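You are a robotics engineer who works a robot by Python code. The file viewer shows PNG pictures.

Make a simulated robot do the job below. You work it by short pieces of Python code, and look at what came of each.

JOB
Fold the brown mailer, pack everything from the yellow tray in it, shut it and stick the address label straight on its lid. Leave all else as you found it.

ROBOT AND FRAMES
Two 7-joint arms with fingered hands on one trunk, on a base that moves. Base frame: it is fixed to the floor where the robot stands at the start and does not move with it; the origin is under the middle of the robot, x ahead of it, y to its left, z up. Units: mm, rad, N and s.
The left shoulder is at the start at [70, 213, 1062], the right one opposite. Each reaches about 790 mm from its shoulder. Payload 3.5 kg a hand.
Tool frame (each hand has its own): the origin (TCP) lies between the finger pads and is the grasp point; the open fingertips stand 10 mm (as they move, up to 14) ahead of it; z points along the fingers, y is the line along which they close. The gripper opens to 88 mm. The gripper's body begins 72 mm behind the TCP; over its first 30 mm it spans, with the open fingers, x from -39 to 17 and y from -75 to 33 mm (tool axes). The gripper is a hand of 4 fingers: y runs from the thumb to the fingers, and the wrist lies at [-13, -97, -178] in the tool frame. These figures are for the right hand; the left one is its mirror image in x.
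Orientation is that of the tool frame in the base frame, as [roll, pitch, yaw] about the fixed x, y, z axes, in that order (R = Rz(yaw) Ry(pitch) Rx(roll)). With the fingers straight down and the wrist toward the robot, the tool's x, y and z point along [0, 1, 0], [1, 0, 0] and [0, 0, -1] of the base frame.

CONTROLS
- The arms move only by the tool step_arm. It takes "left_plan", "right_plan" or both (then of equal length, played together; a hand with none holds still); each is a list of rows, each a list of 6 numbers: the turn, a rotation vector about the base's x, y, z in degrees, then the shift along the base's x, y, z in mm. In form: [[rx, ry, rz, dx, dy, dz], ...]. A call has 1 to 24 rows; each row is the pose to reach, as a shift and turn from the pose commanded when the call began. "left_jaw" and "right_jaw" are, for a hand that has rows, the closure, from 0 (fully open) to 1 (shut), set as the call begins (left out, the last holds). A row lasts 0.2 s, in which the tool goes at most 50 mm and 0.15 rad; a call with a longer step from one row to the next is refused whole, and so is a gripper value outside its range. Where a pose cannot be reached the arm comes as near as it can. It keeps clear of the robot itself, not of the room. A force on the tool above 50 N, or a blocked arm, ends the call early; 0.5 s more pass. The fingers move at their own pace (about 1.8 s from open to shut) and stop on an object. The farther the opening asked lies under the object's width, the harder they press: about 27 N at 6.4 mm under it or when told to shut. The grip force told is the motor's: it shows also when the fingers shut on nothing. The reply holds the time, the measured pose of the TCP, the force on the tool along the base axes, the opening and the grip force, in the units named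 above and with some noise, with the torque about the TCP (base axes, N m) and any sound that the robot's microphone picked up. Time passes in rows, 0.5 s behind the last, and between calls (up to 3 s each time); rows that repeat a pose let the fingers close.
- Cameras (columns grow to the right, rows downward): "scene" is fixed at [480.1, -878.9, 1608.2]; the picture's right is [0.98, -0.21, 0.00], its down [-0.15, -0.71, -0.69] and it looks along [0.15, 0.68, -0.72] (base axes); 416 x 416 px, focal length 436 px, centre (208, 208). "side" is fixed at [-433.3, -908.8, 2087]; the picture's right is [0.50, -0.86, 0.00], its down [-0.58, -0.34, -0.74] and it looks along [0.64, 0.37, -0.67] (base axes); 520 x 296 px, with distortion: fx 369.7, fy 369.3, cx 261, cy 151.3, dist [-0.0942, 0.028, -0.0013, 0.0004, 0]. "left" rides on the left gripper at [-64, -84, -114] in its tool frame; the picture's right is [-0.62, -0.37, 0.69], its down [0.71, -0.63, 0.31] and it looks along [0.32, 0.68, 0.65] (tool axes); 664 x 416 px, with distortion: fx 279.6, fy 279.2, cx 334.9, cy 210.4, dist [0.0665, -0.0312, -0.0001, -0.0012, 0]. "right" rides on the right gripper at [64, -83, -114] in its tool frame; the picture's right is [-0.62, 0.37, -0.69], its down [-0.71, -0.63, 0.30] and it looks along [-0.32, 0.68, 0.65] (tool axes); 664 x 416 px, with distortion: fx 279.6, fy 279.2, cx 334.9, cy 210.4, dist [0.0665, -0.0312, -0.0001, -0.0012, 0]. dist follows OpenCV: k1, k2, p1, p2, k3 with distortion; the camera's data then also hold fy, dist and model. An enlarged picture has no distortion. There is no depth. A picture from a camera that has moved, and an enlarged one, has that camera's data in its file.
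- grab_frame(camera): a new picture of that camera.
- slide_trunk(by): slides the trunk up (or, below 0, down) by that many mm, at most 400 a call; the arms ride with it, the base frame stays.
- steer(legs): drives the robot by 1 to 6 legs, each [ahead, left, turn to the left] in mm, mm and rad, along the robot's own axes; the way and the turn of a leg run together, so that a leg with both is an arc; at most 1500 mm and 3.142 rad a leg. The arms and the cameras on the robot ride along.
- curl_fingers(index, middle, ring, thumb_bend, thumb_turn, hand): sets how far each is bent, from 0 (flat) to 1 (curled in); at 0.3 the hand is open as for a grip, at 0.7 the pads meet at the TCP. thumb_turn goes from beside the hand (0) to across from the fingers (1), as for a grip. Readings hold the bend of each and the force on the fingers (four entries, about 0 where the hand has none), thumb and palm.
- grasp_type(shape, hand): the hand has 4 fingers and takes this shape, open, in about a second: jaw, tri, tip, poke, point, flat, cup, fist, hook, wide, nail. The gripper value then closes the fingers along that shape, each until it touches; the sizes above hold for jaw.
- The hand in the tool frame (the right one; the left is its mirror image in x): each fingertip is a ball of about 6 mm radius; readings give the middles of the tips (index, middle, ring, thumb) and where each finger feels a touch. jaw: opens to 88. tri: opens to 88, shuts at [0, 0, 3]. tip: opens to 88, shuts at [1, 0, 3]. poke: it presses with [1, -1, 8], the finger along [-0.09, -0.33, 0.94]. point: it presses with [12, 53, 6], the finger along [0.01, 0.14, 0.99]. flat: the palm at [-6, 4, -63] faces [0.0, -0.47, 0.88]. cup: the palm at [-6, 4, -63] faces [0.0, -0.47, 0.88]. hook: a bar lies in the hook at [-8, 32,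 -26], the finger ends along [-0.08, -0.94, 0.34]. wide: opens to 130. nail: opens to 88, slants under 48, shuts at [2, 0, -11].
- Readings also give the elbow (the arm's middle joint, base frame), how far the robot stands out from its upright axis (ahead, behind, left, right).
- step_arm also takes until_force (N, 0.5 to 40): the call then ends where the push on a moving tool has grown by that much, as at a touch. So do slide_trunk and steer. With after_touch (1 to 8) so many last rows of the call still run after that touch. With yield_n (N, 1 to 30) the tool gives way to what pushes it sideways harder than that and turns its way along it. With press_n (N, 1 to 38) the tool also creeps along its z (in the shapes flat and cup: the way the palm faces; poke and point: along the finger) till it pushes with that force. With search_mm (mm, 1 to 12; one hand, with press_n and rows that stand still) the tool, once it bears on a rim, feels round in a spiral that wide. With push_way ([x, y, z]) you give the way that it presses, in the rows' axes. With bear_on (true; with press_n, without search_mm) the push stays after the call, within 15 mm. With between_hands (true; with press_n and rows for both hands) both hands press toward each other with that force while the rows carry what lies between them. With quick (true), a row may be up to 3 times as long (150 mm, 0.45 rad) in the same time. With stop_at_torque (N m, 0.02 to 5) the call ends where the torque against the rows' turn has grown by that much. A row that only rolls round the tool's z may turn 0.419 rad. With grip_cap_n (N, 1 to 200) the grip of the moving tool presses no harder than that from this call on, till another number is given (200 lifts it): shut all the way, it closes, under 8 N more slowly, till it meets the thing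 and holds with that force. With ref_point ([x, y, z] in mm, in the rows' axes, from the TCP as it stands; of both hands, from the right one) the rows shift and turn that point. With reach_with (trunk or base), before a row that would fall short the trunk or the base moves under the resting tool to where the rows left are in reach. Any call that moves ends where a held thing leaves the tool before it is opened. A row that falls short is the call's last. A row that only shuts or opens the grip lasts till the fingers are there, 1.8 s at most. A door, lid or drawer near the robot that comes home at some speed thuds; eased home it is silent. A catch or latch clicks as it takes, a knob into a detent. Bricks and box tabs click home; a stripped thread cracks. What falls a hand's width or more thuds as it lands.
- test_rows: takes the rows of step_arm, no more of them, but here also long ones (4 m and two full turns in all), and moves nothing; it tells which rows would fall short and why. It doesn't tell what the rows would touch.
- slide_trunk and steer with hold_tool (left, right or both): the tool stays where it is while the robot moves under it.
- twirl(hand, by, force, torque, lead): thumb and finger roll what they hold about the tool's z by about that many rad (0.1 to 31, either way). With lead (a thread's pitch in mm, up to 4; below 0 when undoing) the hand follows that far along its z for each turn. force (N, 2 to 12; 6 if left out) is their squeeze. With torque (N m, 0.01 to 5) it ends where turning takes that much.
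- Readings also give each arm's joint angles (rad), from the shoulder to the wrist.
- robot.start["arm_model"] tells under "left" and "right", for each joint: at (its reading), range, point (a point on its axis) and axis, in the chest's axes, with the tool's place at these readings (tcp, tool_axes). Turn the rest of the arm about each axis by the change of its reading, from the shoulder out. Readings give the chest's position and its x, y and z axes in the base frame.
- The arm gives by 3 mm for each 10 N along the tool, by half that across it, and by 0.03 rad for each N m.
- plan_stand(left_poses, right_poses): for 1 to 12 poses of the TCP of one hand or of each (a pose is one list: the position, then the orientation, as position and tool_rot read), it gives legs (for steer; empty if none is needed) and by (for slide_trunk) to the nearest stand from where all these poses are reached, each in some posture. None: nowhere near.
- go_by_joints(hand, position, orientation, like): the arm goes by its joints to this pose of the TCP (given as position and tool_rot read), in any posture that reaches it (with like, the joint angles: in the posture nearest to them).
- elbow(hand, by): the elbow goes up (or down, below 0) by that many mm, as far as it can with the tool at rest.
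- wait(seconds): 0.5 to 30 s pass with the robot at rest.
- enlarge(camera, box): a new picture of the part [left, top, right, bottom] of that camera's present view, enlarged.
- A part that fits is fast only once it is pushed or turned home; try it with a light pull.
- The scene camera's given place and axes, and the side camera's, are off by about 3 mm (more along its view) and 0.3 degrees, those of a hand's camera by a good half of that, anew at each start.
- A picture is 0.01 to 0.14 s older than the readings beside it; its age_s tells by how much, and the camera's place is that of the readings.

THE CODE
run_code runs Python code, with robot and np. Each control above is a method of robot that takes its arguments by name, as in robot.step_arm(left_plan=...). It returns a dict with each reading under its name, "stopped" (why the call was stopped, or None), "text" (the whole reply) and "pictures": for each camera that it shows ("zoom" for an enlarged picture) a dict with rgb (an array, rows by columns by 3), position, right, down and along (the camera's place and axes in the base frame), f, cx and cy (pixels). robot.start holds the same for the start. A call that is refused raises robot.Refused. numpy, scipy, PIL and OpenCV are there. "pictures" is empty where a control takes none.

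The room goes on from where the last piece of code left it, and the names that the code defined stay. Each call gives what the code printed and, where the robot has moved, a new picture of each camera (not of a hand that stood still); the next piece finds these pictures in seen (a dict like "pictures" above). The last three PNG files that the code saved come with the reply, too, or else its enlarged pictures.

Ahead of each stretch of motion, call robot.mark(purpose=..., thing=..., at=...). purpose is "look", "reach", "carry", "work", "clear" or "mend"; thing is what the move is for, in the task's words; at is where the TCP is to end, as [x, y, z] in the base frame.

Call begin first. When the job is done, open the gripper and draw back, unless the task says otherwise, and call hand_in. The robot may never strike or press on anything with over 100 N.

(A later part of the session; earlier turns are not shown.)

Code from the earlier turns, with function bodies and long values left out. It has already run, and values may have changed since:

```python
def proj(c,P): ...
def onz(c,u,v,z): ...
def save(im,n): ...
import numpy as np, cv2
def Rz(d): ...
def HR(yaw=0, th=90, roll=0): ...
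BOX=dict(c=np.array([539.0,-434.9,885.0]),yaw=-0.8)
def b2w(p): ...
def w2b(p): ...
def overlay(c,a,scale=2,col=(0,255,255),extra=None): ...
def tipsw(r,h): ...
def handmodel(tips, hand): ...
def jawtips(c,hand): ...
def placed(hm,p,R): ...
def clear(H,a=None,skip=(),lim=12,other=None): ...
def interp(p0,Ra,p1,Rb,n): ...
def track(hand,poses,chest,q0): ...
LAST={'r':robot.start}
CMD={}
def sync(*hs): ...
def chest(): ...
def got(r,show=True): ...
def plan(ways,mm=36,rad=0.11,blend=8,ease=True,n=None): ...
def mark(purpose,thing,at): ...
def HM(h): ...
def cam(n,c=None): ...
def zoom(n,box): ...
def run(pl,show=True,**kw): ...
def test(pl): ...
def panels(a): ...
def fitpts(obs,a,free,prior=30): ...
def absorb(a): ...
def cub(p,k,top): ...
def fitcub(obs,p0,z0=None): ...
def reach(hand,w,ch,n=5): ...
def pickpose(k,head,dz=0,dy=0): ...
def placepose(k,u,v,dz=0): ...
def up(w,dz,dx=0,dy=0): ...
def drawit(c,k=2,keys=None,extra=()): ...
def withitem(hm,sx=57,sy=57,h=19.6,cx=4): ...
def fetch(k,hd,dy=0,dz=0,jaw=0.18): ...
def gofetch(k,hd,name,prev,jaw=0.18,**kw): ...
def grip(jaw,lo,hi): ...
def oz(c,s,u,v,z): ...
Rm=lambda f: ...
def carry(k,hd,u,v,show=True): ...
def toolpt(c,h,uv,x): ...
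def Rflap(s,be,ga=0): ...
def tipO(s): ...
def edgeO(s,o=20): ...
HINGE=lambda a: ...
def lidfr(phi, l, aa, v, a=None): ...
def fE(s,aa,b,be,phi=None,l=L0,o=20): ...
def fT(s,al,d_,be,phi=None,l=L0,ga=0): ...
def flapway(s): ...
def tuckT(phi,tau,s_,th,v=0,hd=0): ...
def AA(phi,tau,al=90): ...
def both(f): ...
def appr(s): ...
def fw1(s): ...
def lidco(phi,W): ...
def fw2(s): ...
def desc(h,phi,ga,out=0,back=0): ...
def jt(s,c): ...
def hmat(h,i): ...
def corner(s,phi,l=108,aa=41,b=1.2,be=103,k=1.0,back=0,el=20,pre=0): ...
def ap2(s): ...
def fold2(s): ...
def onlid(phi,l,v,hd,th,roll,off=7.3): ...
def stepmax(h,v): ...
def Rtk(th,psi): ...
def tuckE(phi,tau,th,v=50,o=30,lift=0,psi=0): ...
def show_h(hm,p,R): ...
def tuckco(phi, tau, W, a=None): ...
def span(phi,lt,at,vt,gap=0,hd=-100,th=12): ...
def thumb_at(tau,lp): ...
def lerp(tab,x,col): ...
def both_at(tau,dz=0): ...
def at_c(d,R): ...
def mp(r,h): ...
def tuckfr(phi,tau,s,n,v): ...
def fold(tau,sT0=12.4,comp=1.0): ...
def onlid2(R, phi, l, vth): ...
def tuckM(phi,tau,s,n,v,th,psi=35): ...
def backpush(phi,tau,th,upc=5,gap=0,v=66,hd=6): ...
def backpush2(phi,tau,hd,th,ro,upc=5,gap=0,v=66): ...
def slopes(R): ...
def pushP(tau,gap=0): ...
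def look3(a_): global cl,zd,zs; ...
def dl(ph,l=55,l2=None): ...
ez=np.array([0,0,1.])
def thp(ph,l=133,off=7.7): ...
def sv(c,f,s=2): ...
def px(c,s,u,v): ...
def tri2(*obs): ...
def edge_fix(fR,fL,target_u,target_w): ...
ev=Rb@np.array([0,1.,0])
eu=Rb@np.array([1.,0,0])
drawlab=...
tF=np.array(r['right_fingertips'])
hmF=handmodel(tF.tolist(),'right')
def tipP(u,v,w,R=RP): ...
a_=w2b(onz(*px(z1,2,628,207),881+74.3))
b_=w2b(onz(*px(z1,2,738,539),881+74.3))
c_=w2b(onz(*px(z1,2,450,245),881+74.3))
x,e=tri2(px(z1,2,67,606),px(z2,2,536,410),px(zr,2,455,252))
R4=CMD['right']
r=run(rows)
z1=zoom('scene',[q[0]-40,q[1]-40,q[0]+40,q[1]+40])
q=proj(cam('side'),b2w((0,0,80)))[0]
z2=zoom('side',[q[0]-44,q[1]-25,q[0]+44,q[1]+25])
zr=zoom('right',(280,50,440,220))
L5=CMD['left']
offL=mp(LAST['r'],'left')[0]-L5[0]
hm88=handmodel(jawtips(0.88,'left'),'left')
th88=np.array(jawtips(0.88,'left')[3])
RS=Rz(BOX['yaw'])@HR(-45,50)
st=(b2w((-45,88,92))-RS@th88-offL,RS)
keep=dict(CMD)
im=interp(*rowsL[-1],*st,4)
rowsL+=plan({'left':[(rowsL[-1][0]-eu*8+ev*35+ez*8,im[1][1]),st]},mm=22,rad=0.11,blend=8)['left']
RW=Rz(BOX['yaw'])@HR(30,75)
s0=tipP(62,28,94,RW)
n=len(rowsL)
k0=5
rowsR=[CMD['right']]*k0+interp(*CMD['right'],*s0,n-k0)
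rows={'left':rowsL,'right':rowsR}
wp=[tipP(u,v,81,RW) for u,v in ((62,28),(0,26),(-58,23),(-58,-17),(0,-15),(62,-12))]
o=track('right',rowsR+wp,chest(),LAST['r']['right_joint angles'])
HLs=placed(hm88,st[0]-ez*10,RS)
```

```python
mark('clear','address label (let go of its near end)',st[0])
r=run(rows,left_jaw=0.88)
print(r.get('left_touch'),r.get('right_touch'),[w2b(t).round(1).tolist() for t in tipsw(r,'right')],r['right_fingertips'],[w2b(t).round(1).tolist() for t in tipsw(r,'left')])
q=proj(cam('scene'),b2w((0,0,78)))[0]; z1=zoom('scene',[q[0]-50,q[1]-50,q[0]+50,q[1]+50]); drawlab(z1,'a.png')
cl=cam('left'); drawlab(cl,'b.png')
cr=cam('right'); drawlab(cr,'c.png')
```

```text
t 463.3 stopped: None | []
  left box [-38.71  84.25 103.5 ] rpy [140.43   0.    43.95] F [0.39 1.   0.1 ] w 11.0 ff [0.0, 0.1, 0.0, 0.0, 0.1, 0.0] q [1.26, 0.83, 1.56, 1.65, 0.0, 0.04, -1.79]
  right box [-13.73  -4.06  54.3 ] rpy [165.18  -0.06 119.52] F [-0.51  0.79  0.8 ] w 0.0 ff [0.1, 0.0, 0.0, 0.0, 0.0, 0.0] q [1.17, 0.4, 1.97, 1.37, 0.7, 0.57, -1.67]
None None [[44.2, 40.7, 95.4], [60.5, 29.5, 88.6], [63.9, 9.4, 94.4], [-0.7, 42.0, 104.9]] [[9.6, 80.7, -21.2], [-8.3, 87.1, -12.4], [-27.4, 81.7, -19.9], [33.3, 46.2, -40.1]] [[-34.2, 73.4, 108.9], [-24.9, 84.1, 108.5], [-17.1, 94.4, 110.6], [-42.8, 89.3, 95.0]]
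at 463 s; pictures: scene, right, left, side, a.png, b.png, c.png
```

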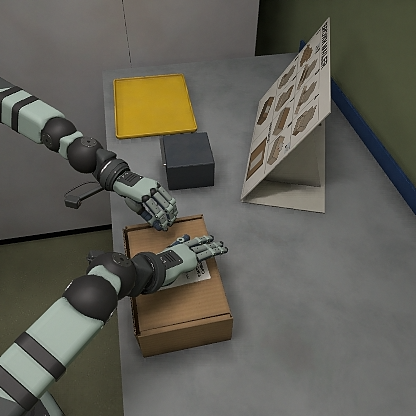

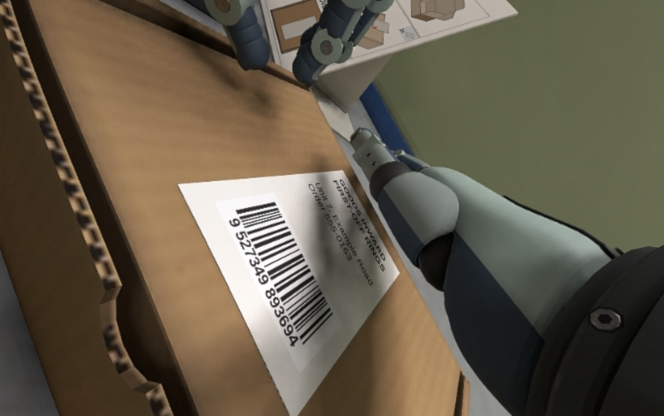

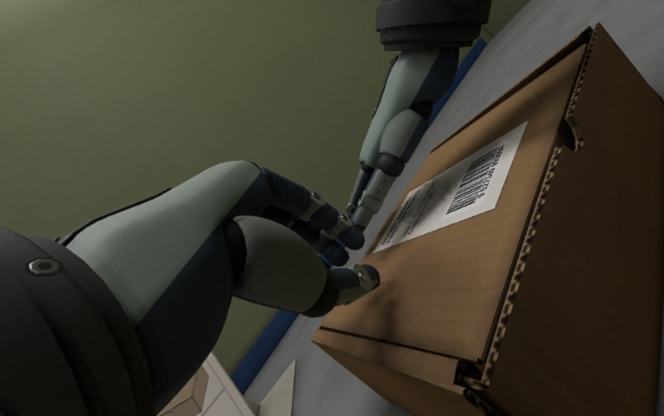

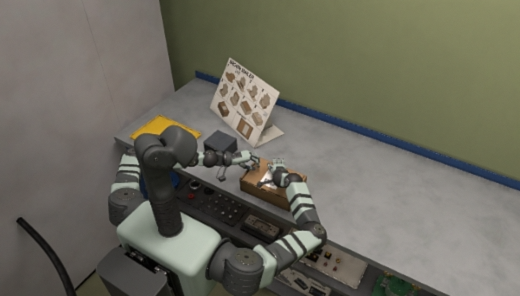

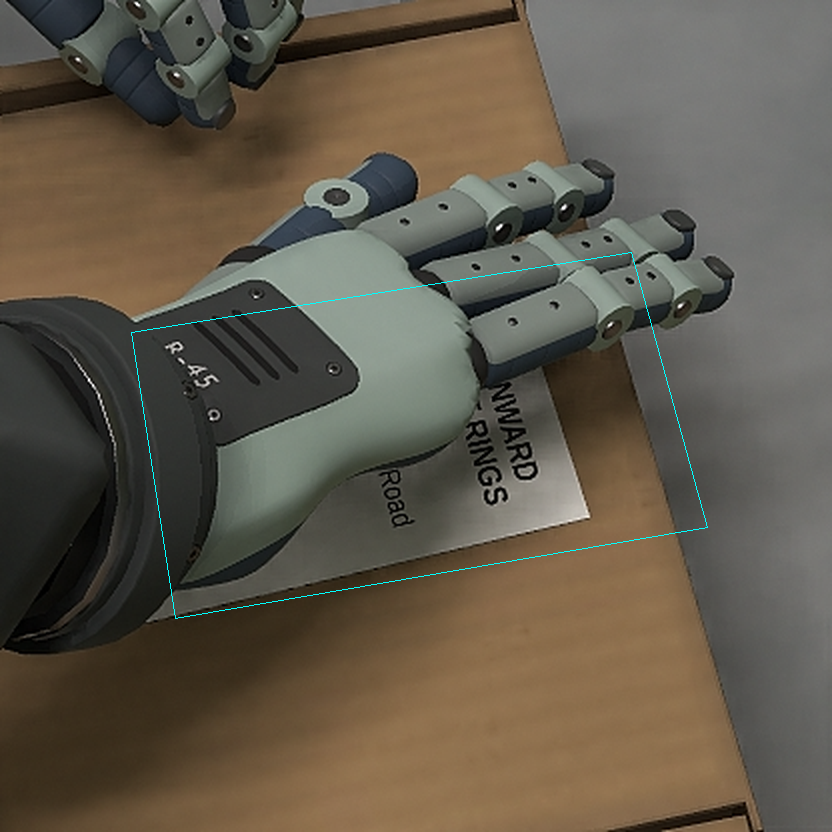

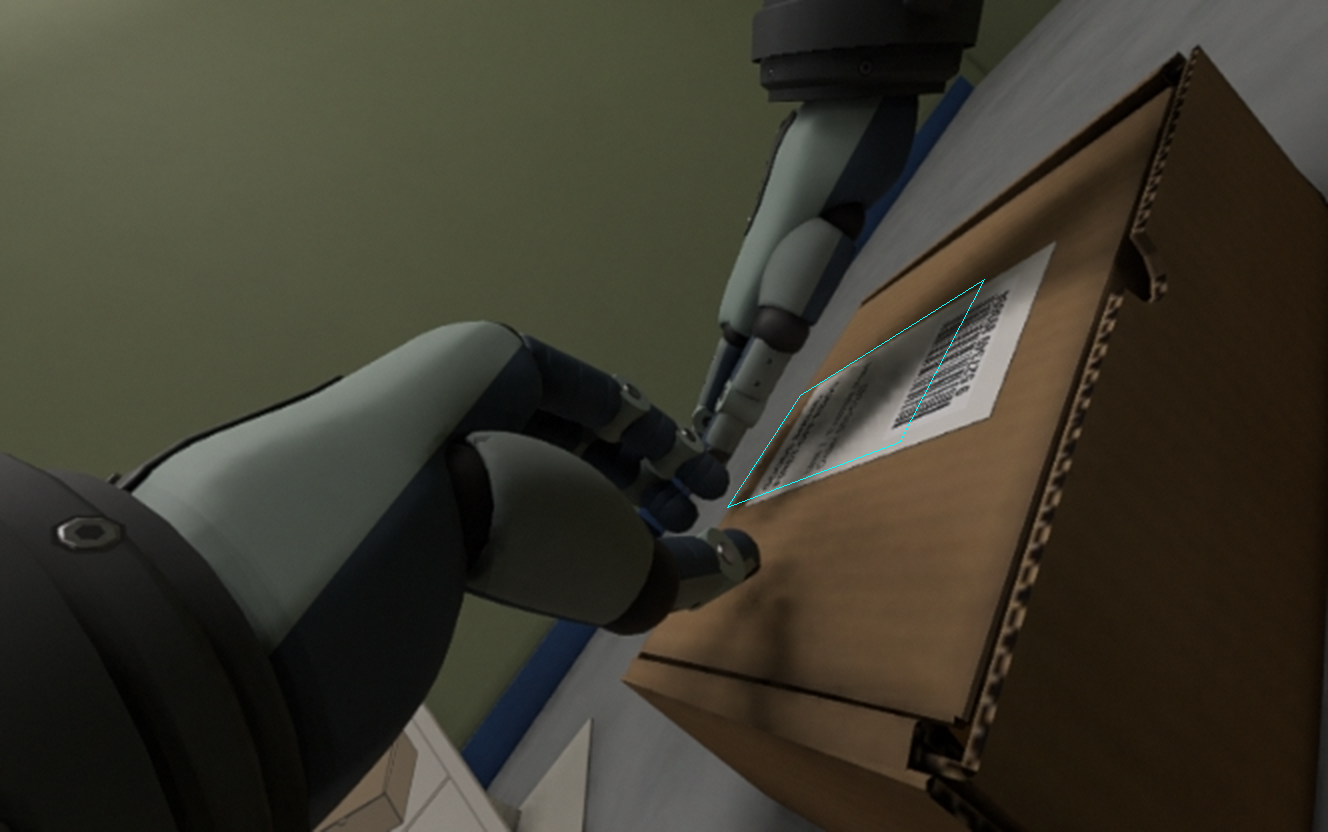

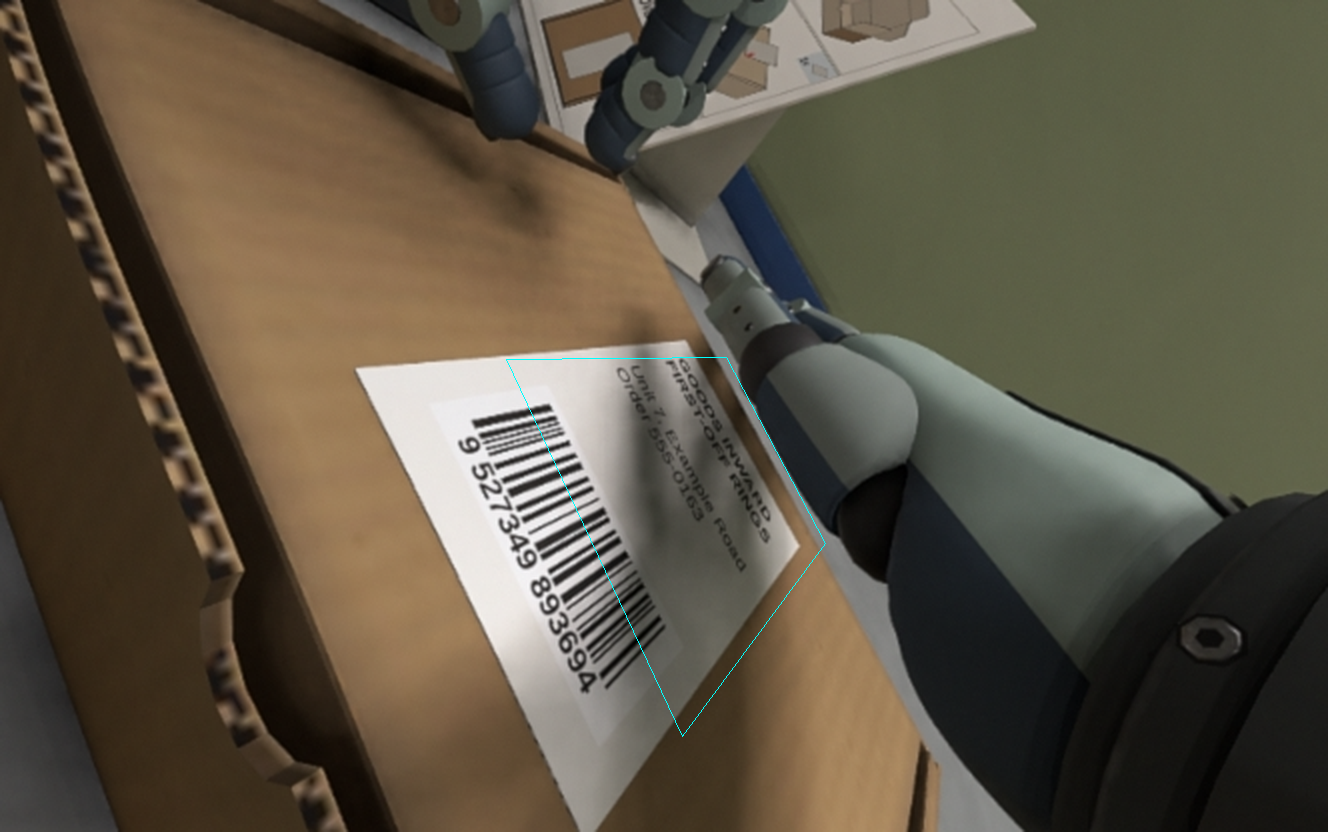

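```python
q=proj(cam('scene'),b2w((-24,0,50)))[0]; zs=zoom('scene',[q[0]-80,q[1]-80,q[0]+80,q[1]+80])
a0=dict(AA(0,90),tu=-24)
save(overlay(zs,a0,2),'a.png'); save(overlay(cl,a0,2),'b.png'); save(overlay(cr,a0,2),'c.png')
```

```text
at 463 s; pictures: a.png, b.png, c.png
```

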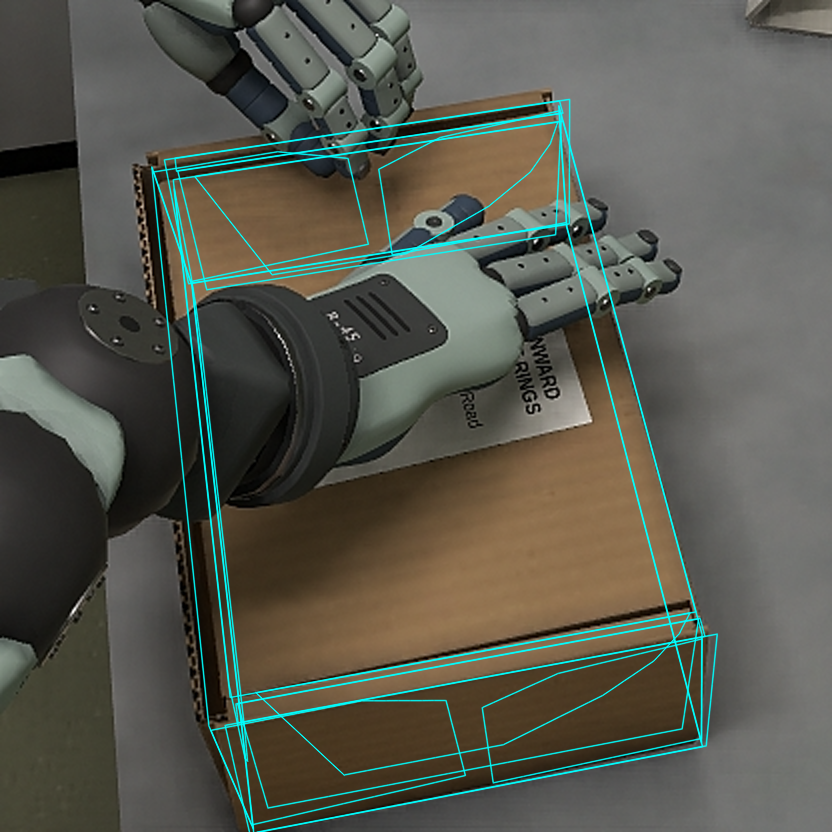

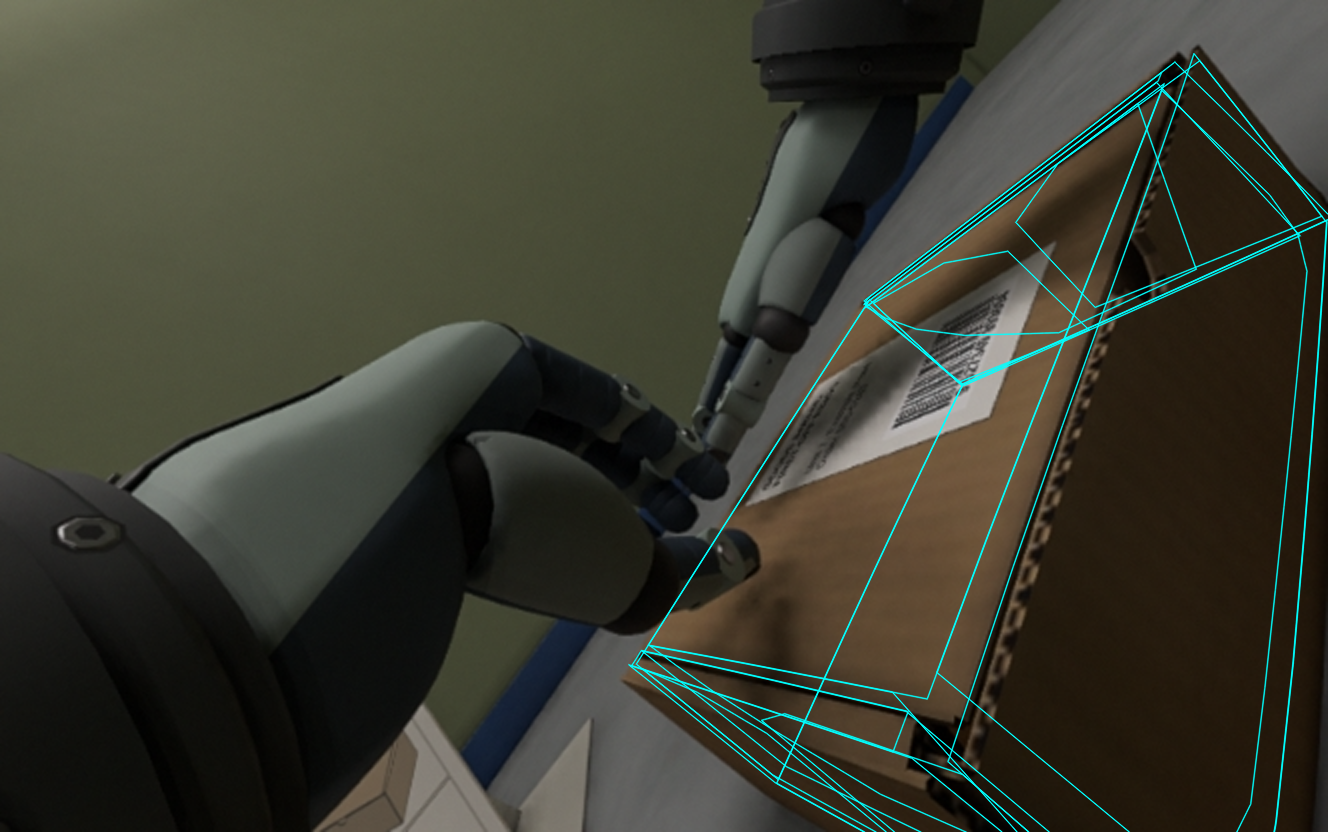

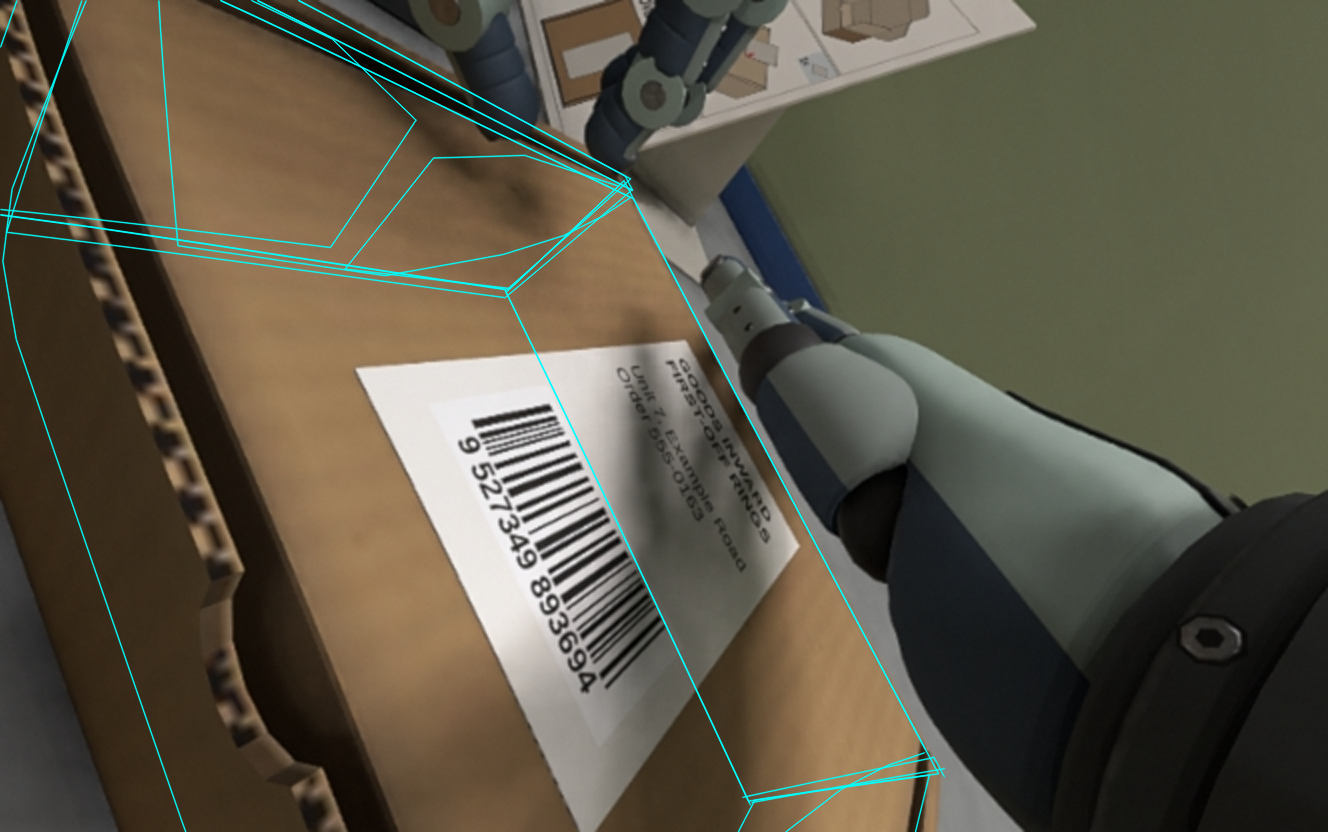

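```python
obs=[(zs,2,(691,606),('lid',0)),(zs,2,(551,111),('lid',1)),(zs,2,(226,695),('lid',3)),(zs,2,(161,178),('lid',2)),(zs,2,(700,740),('SR',1)),(zs,2,(712,632),('SR',2)),(zs,2,(551,93),('SL',2)),(zs,2,(148,154),('SL',3)),
(cl,2,(961,718),('lid',2)),(cl,2,(1170,90),('lid',3)),(cl,2,(624,681),('SL',2))]
a1=fitpts(obs,a0,['lid','B','tu','tv','rz'])
A=dict(absorb(a1)); print(180-A['B']-A['lid'], panels(A)['lid'].round(1))
Rb=Rz(BOX['yaw']); ev=Rb@np.array([0,1.,0]); eu=Rb@np.array([1.,0,0])
x,e=tri2(px(cl,2,990,417),px(cr,2,356,369)); print('nL',w2b(x),e)
x,e=tri2(px(zs,2,593,422),px(cr,2,799,547)); print('fR',w2b(x),e)
x,e=tri2(px(cl,2,746,506),px(cr,2,686,341)); print('fL',w2b(x),e)
for k,(c,uv) in dict(nR=(cl,(1055,243)),nL=(cr,(356,369)),fL=(cr,(686,341)),fR=(zs,(593,422)),Redge=(zs,(335,484))).items(): print(k,w2b(onz(*px(c,2,*uv),881+74)).round(1))
```

```text
{'lid': 89.1, 'B': 91.7, 'tu': -27.5, 'tv': 2.9, 'rz': 0.9}
res mm [1.8, 1.4, 0.6, 1.2, 1.8, 3.1, 0.9, 1.7, 1.1, 0.6, 2.2]
BOX {'c': array([ 526.81, -412.38,  881.  ]), 'yaw': 0.20000000000000018}
-0.7999999999999972 [[  74.5 -107.6   73.8]
 [  74.5  107.6   73.8]
 [ -74.5  107.6   71.7]
 [ -74.5 -107.6   71.7]]
nL [-58.23  35.59  72.56] [0.4, 0.5]
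fR [ 58.76 -35.53  74.98] [0.7, 0.2]
fL [55.09 40.12 76.02] [0.5, 0.7]
nR [-55.9 -37.2  74. ]
nL [-60.   34.5  74. ]
fL [58.2 40.9 74. ]
fR [ 59.2 -34.1  74. ]
Redge [-30.6 -39.8  74. ]
at 463 s; pictures: none, as the robot has not moved
```

```python
r=LAST['r']; tF2=np.array(r['right_fingertips'])
pR,RR=mp(r,'right'); offR=pR-CMD['right'][0]; RW=CMD['right'][1]
def tipW(u,v,w): return (b2w((u,v,w))-RW@tF2[1]-offR,RW)
L6=CMD['left']
dzs=(4,8,11,13,15,17,19,21,23)
rows={'left':[(L6[0]+ev*min(4,d/2)-ez*d,L6[1]) for d in dzs]}
rr=interp(*CMD['right'],*tipW(62,26.5,84),5); rows['right']=rr+[rr[-1]]*(len(dzs)-5)
if test(rows):
    mark('reach','brown mailer (steady it with the left thumb for the rubbing)',rows['left'][4][0])
    r=run(rows,until_force=6)
    print(r.get('left_touch'),r.get('right_touch'),[w2b(t).round(1).tolist() for t in tipsw(r,'right')],[w2b(t).round(1).tolist() for t in tipsw(r,'left')])
```

```text
test: every row is in reach
t 465.5 stopped: stopped in row 8 (left hand): the force on the tool changed by as much as was asked; the commanded pose now lies on the row's line, as far along as the tool got | []
  left box [-9.92 84.21 90.1 ] rpy [140.2    0.06  43.95] F [ 0.3 -1.1  4.2] w 11.3 ff [0.1, 0.0, 0.0, 0.0, 4.4, 0.0] q [1.24, 0.83, 1.54, 1.62, -0.04, 0.02, -1.81]
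  right box [-11.63  -3.38  49.4 ] rpy [165.13  -0.06 119.35] F [-0.1 -0.5  0.4] w 0.0 ff [0.1, 0.0, 0.0, 0.0, 0.0, 0.0] q [1.12, 0.44, 1.98, 1.5, 0.71, 0.64, -1.64]
[None, None, None, [-3.0, -12.8, 9.5]] None [[47.1, 40.3, 90.6], [62.7, 28.0, 84.4], [66.2, 8.6, 89.6], [2.2, 42.4, 100.0]] [[-5.6, 73.3, 95.5], [3.8, 83.9, 95.1], [11.8, 94.1, 97.2], [-13.6, 89.1, 82.4]]
at 465 s; pictures: scene, right, left, side
```

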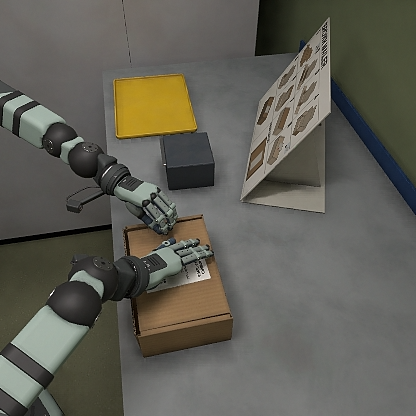

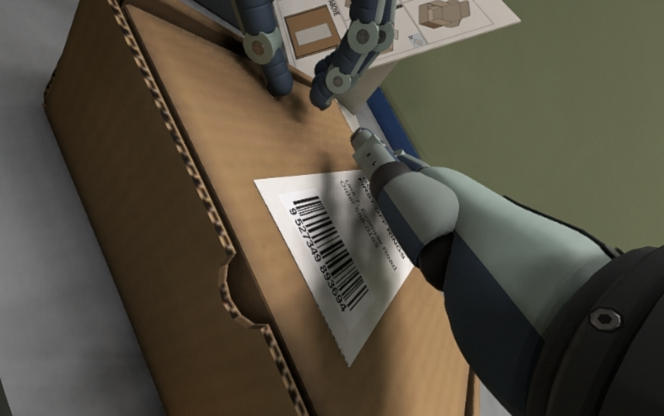

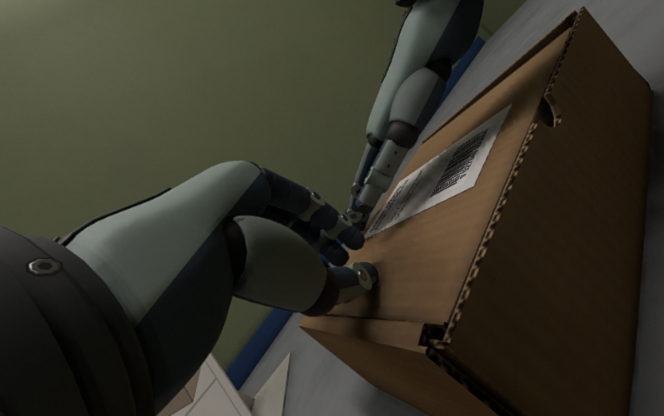

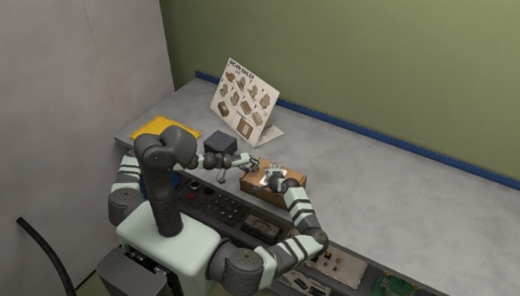

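```python
W0=81.5
pts=[(62,26.5)]*4+[(u,26.5+(22-26.5)*(62-u)/119) for u in (56,46,34,22,10,-2,-14,-26,-38,-48,-54,-57)]
rows={'right':[tipW(u,v,W0) for u,v in pts]}
if test(rows):
    mark('work','address label (rub it on)',rows['right'][-1][0])
    r=run(rows,press_n=9,push_way=[0,0,-1])
    print(r['text'][:300]); print(r.get('right_touch'),[w2b(t).round(1).tolist() for t in tipsw(r,'right')])
    q=proj(cam('scene'),b2w((0,0,50)))[0]; zs=zoom('scene',[q[0]-80,q[1]-80,q[0]+80,q[1]+80]); save(overlay(zs,A,2),'a.png')
    cl=cam('left'); drawlab(cl,'b.png')
```

```text
test: every row is in reach
t 469.2 stopped: None | []
  left box [-11.73  82.32  92.1 ] rpy [140.09   0.    43.89] F [ 1.2 -0.   5. ] w 11.6 ff [0.1, 0.1, 0.0, 0.0, 5.5, 0.1] q [1.24, 0.83, 1.54, 1.62, -0.04, 0.02, -1.81]
  right box [-126.36  -11.98   34.5 ] rpy [163.52  -0.17 118.95] F [4.5  0.38 9.6 ] w 81.0 ff [2.3, 3.5, 3.8, 0.0, 0.0, 0.1] q [1.01, 0.65, 1.88, 2.02, 0.66, 0.9, -1.45]
clock: 469.2
left_position: [514.8, -330.1, 973.1]
left_tool_rot: [2.445, 0.0, 0.766]
left_ft_force: [1.2, 0.0, 5.0]
left_wrist_torque: [0.0, 0.01, 0.0]
left_gripper_width: 11.6
left_grasp_force: 0.1
left_shape: jaw
left_bend: [0.66, 0.65, 0.65, 0.65, 1.0]
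left_finger forces: [0.1, 0.1, 0.0, 0.0, 5.
[[9.9, 78.8, -16.0], [-8.4, 90.5, -14.2], [-27.8, 80.7, -17.2], None] [[-68.3, 30.1, 76.4], [-50.9, 19.3, 77.7], [-48.5, -2.2, 76.9], [-113.4, 32.9, 86.2]]
at 469 s; pictures: scene, right, side, a.png, b.png
```

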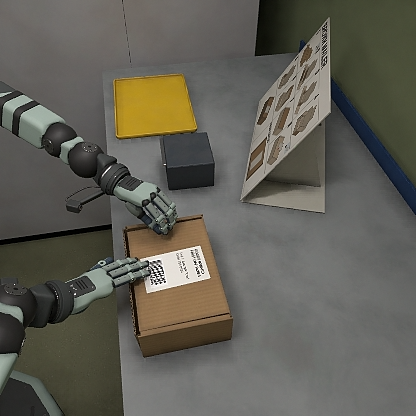

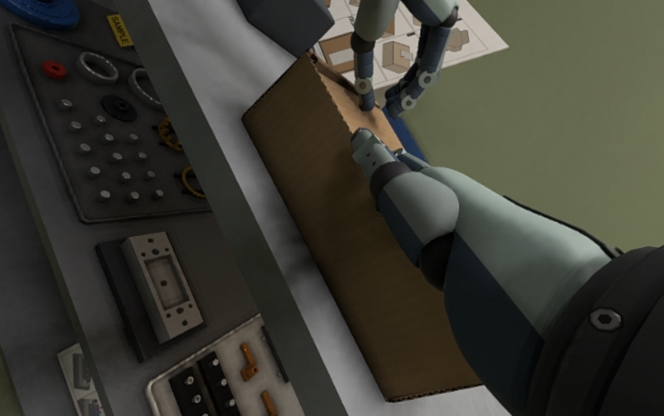

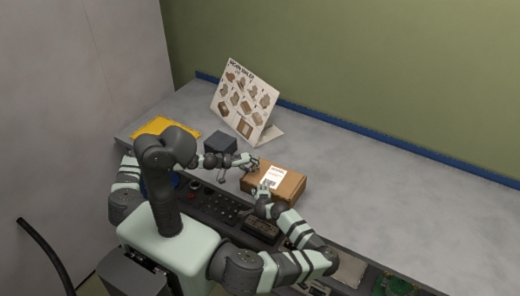

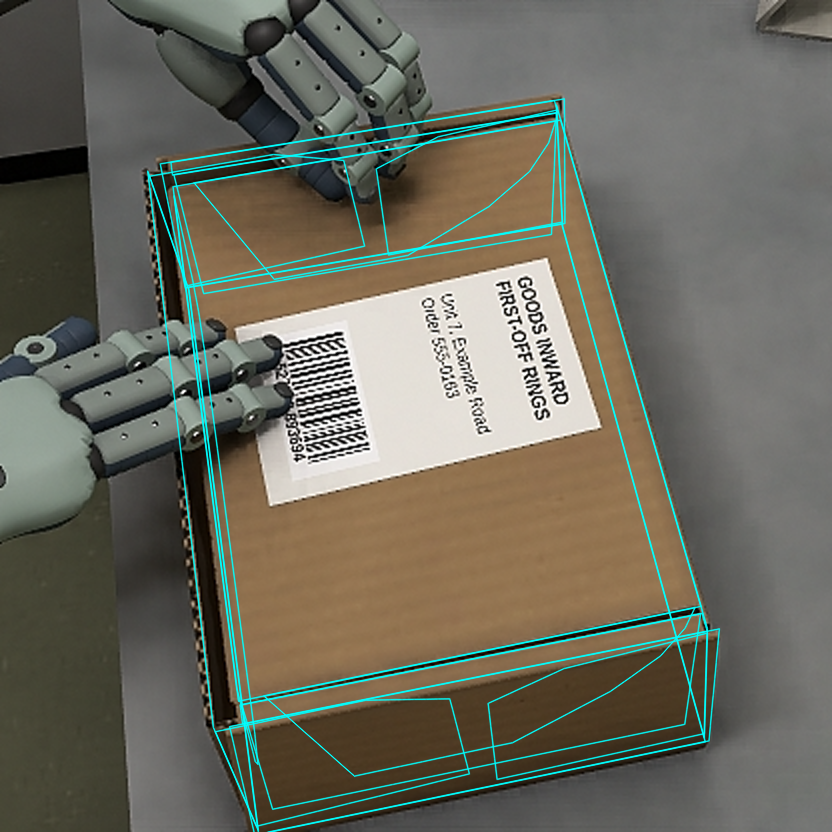

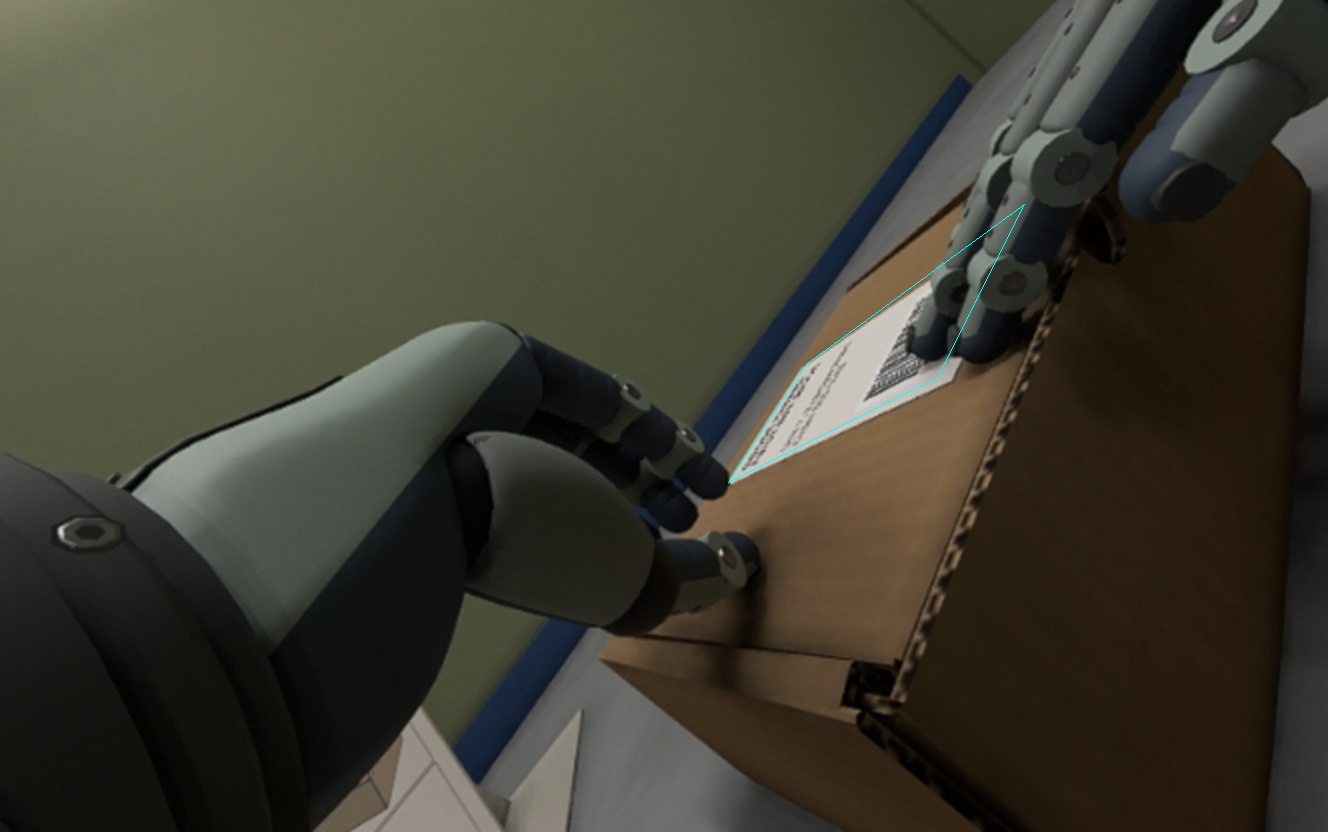

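```python
R5=CMD['right']
sh=[(0,-8),(-1,-19),(-1,-30),(-1,-37),(2,-38),(10,-37.5),(22,-37),(34,-36.5),(46,-36),(58,-35.5),(70,-35),(82,-34.5),(94,-34),(104,-33.5),(111,-33),(114,-33)]
rows={'right':[(R5[0]+eu*a+ev*b,R5[1]) for a,b in sh]}
if test(rows):
    mark('work','address label (rub it on)',rows['right'][-1][0])
    r=run(rows,press_n=9,push_way=[0,0,-1])
    print(r.get('right_touch'),[w2b(t).round(1).tolist() for t in tipsw(r,'right')])
    cl=cam('left'); drawlab(cl,'b.png'); cr=cam('right'); drawlab(cr,'c.png')
```

```text
test: every row is in reach
t 472.9 stopped: None | []
  left box [-10.23  82.91  90.3 ] rpy [140.26  -0.23  44.12] F [2.2  0.89 4.  ] w 11.4 ff [0.1, 0.0, 0.1, 0.1, 4.1, 0.0] q [1.24, 0.82, 1.54, 1.62, -0.04, 0.02, -1.81]
  right box [-16.37 -44.87  37.5 ] rpy [163.12   0.17 119.52] F [-4.4  -0.58  8.7 ] w 0.0 ff [0.4, 7.1, 1.8, 0.0, 0.1, 0.0] q [1.16, 0.59, 1.83, 1.59, 0.56, 0.55, -1.62]
[[9.9, 80.3, -16.2], [-8.0, 88.8, -14.4], [-27.2, 81.3, -15.1], None] [[40.6, -1.4, 81.1], [58.7, -12.8, 79.7], [60.9, -33.3, 80.6], [-4.4, 0.3, 89.2]]
at 473 s; pictures: scene, right, side, b.png, c.png
```

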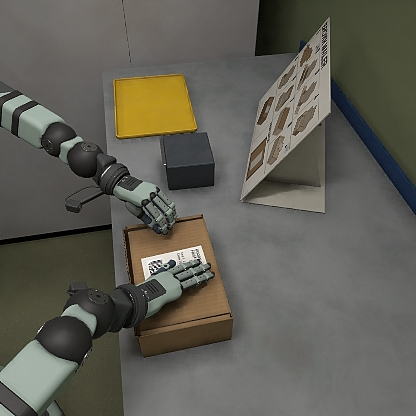

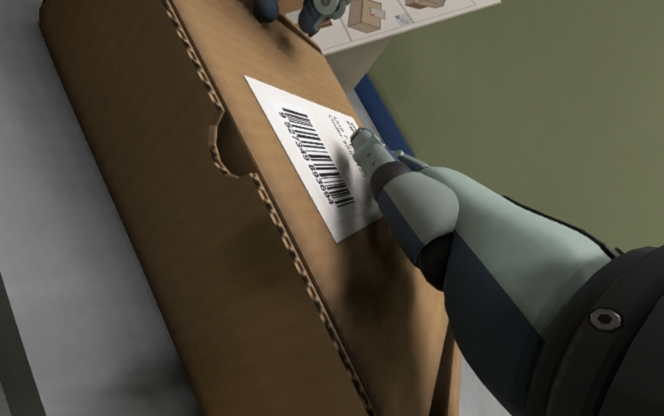

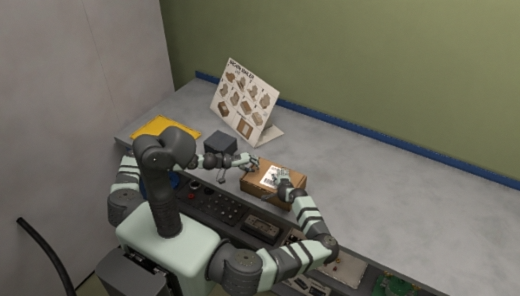

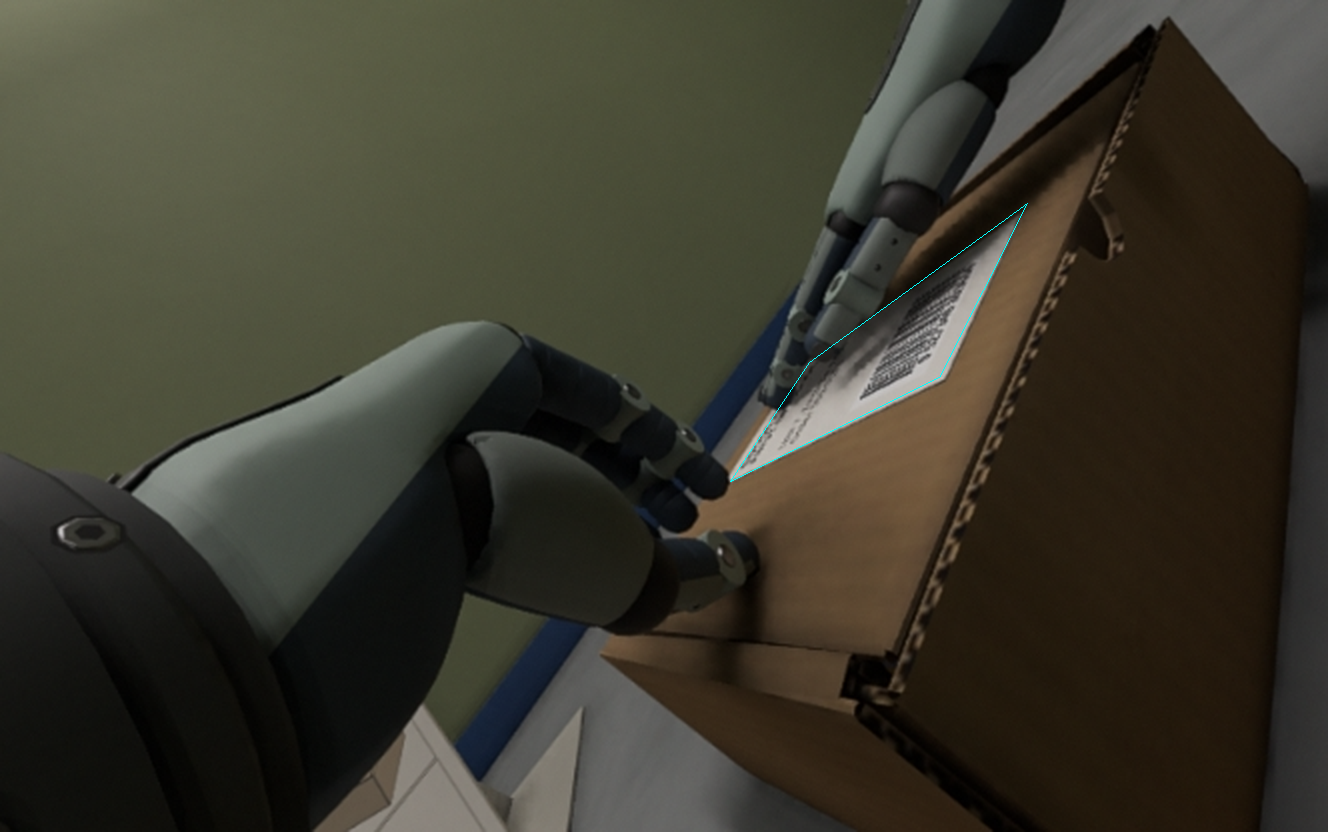

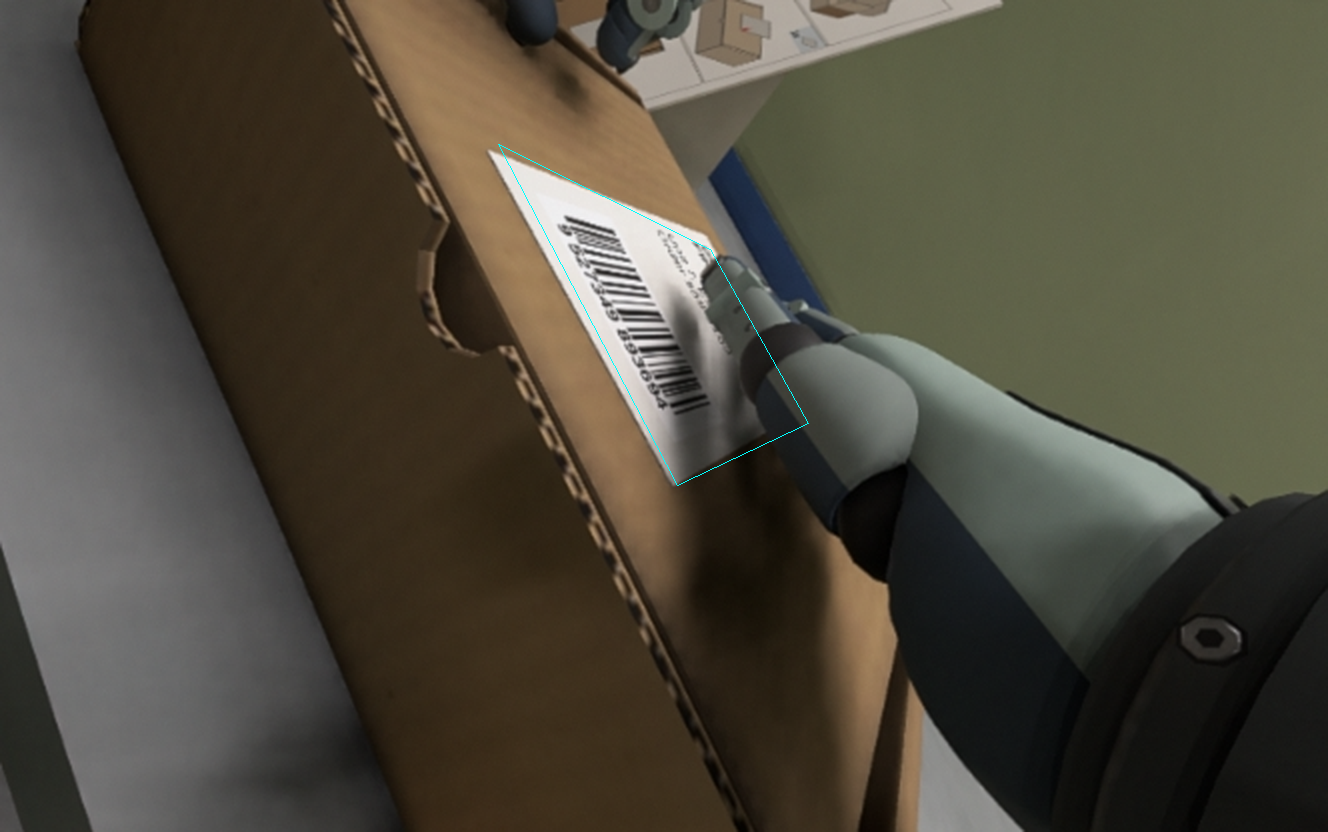

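```python
R6=CMD['right']
sh=[(-3,4),(-6,14),(-7,26),(-7,38),(-7,47),(-7,51)]
rows={'right':[(R6[0]+eu*a+ev*b,R6[1]) for a,b in sh]}
print(clear(placed(handmodel(LAST['r']['right_fingertips'],'right'),*rows['right'][-1]),A,lim=0,other=placed(HM('left'),*mp(LAST['r'],'left'))))
if test(rows):
    mark('work','address label (rub its far edge on)',rows['right'][-1][0])
    r=run(rows,press_n=8,push_way=[0,0,-1])
    print(r.get('right_touch'),[w2b(t).round(1).tolist() for t in tipsw(r,'right')])
    L7,R7=CMD['left'],CMD['right']
    plZ=plan({'left':[(L7[0]+ez*32,L7[1]),(np.array([400,-205,1075.]),HR(-25,45))],
              'right':[(R7[0]+ez*45,R7[1]),(np.array([385,-560,1050.]),HR(25,58))]},mm=36,rad=0.11,blend=14)
    hmo=handmodel(jawtips(0,'left'),'left'); hmoR=handmodel(jawtips(0,'right'),'right')
    for i in range(len(plZ['left'])): print(i,plZ['left'][i][0].round(0),plZ['right'][i][0].round(0),clear(placed(hmo,*plZ['left'][i]),A,lim=15),clear(placed(hmoR,*plZ['right'][i]),A,lim=15,other=placed(hmo,*plZ['left'][i])))
    print(test(plZ))
```

```text
{'lid': ('middle3', -0.9), 'other': ('thumb3', 'index3', 9.9)}
test: every row is in reach
t 474.6 stopped: None | []
  left box [-9.93 82.51 90.3 ] rpy [140.37  -0.23  44.12] F [0.41 1.9  4.3 ] w 12.6 ff [0.0, 0.0, 0.0, 0.0, 4.6, 0.0] q [1.24, 0.83, 1.54, 1.62, -0.04, 0.02, -1.81]
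  right box [-21.21   2.75  38.4 ] rpy [163.35  -0.17 118.43] F [ 0.88 -5.3   9.4 ] w 0.0 ff [1.3, 7.1, 1.0, 0.0, 0.1, 0.0] q [1.18, 0.47, 1.79, 1.56, 0.57, 0.64, -1.54]
[[9.4, 78.2, -13.9], [-11.0, 88.3, -13.2], [-27.2, 80.3, -16.8], None] [[36.5, 45.4, 79.0], [54.8, 31.1, 80.9], [56.6, 12.7, 81.0], [-8.0, 47.5, 90.2]]
0 [ 515. -326.  994.] [ 505. -410.  947.] {'lid': ('thumb3', 2.0), 'eFL': ('thumb3', 1.2), 'dL': ('thumb3', 2.0), 'SL': ('thumb3', -1.1), 'TL': ('thumb3', -2.5), 'IL': ('thumb3', -1.9)} {'F': ('thumb3', 9.6), 'lid': ('thumb2', -7.9), 'tuck': ('thumb2', 2.3), 'other': ('index1', 'index3', 32.6)}
1 [ 499. -310. 1011.] [ 490. -429.  970.] {} {'F': ('thumb3', -3.1), 'lid': ('thumb3', -4.0), 'tuck': ('thumb3', -4.0)}
2 [ 478. -287. 1026.] [ 468. -456.  990.] {} {}
3 [ 455. -263. 1041.] [ 443. -487. 1009.] {} {}
4 [ 433. -240. 1055.] [ 420. -516. 1025.] {} {}
5 [ 415. -221. 1066.] [ 401. -540. 1039.] {} {}
6 [ 400. -205. 1075.] [ 385. -560. 1050.] {} {}
test: every row is in reach
True
at 475 s; pictures: scene, right, side
```

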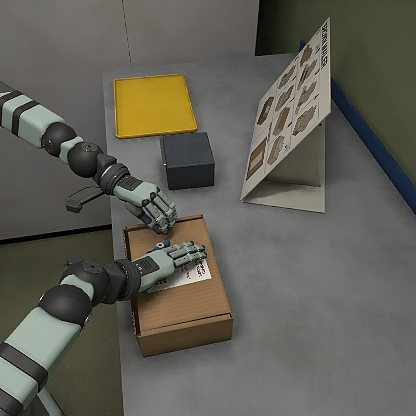

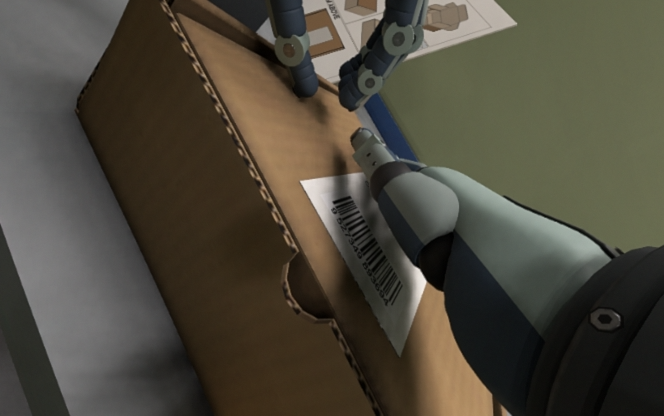

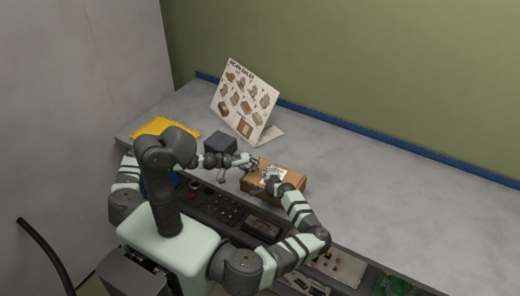

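```python
mark('clear','brown mailer (finished: hands off and back)',plZ['right'][-1][0])
r=run({h:v[:2] for h,v in plZ.items()})
r=run({h:v[2:]+[v[-1]] for h,v in plZ.items()},left_jaw=0,right_jaw=0)
r=robot.wait(seconds=3); got(r)
q=proj(cam('scene'),b2w((0,0,50)))[0]; zs=zoom('scene',[q[0]-75,q[1]-78,q[0]+75,q[1]+72]); sv(zs,'a.png')
q=proj(cam('side'),b2w((0,0,50)))[0]; zd=zoom('side',[q[0]-50,q[1]-29,q[0]+50,q[1]+28]); sv(zd,'b.png')
cr=cam('right'); sv(cr,'c.png')
```

```text
t 476.1 stopped: None | []
  left box [-28.95 103.98 129.3 ] rpy [139.34  -0.17  47.04] F [-0.2  0.2  0.2] w 12.0 ff [0.0, 0.0, 0.1, 0.1, 0.0, 0.0] q [1.3, 0.96, 1.55, 1.81, -0.01, 0.12, -1.76]
  right box [-39.26 -12.89  82.7 ] rpy [163.35   0.17 118.83] F [-0.4  0.3  0.1] w 80.4 ff [0.0, 0.1, 0.1, 0.0, 0.1, 0.0] q [1.24, 0.55, 1.87, 1.72, 0.76, 0.67, -1.4]
t 477.7 stopped: None | []
  left box [-123.99  207.11  194.9 ] rpy [134.93  -0.06  65.03] F [0.3 0.6 0.6] w 82.4 ff [0.0, 0.0, 0.0, 0.1, 0.0, 0.1] q [1.31, 1.47, 1.54, 2.37, -0.14, 0.46, -1.76]
  right box [-145.12 -145.72  160.5 ] rpy [149.77   0.52 115.85] F [ 0.1  0.6 -0.3] w 80.4 ff [0.0, 0.0, 0.0, 0.0, 0.1, 0.1] q [1.15, 1.26, 1.96, 2.41, 0.52, 0.65, -1.38]
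t 480.7 stopped: None | []
  left box [-126.4   205.82  193.7 ] rpy [134.99  -0.11  65.03] F [ 0.4 -0.2  0.4] w 82.4 ff [0.1, 0.1, 0.1, 0.0, 0.0, 0.0] q [1.31, 1.47, 1.54, 2.37, -0.14, 0.46, -1.76]
  right box [-146.63 -147.01  161.6 ] rpy [149.77   0.46 115.91] F [-0.3  0.2 -0.3] w 80.4 ff [0.0, 0.1, 0.0, 0.0, 0.0, 0.0] q [1.15, 1.26, 1.96, 2.41, 0.52, 0.65, -1.38]
at 481 s; pictures: scene, right, left, side, a.png, b.png, c.png
```

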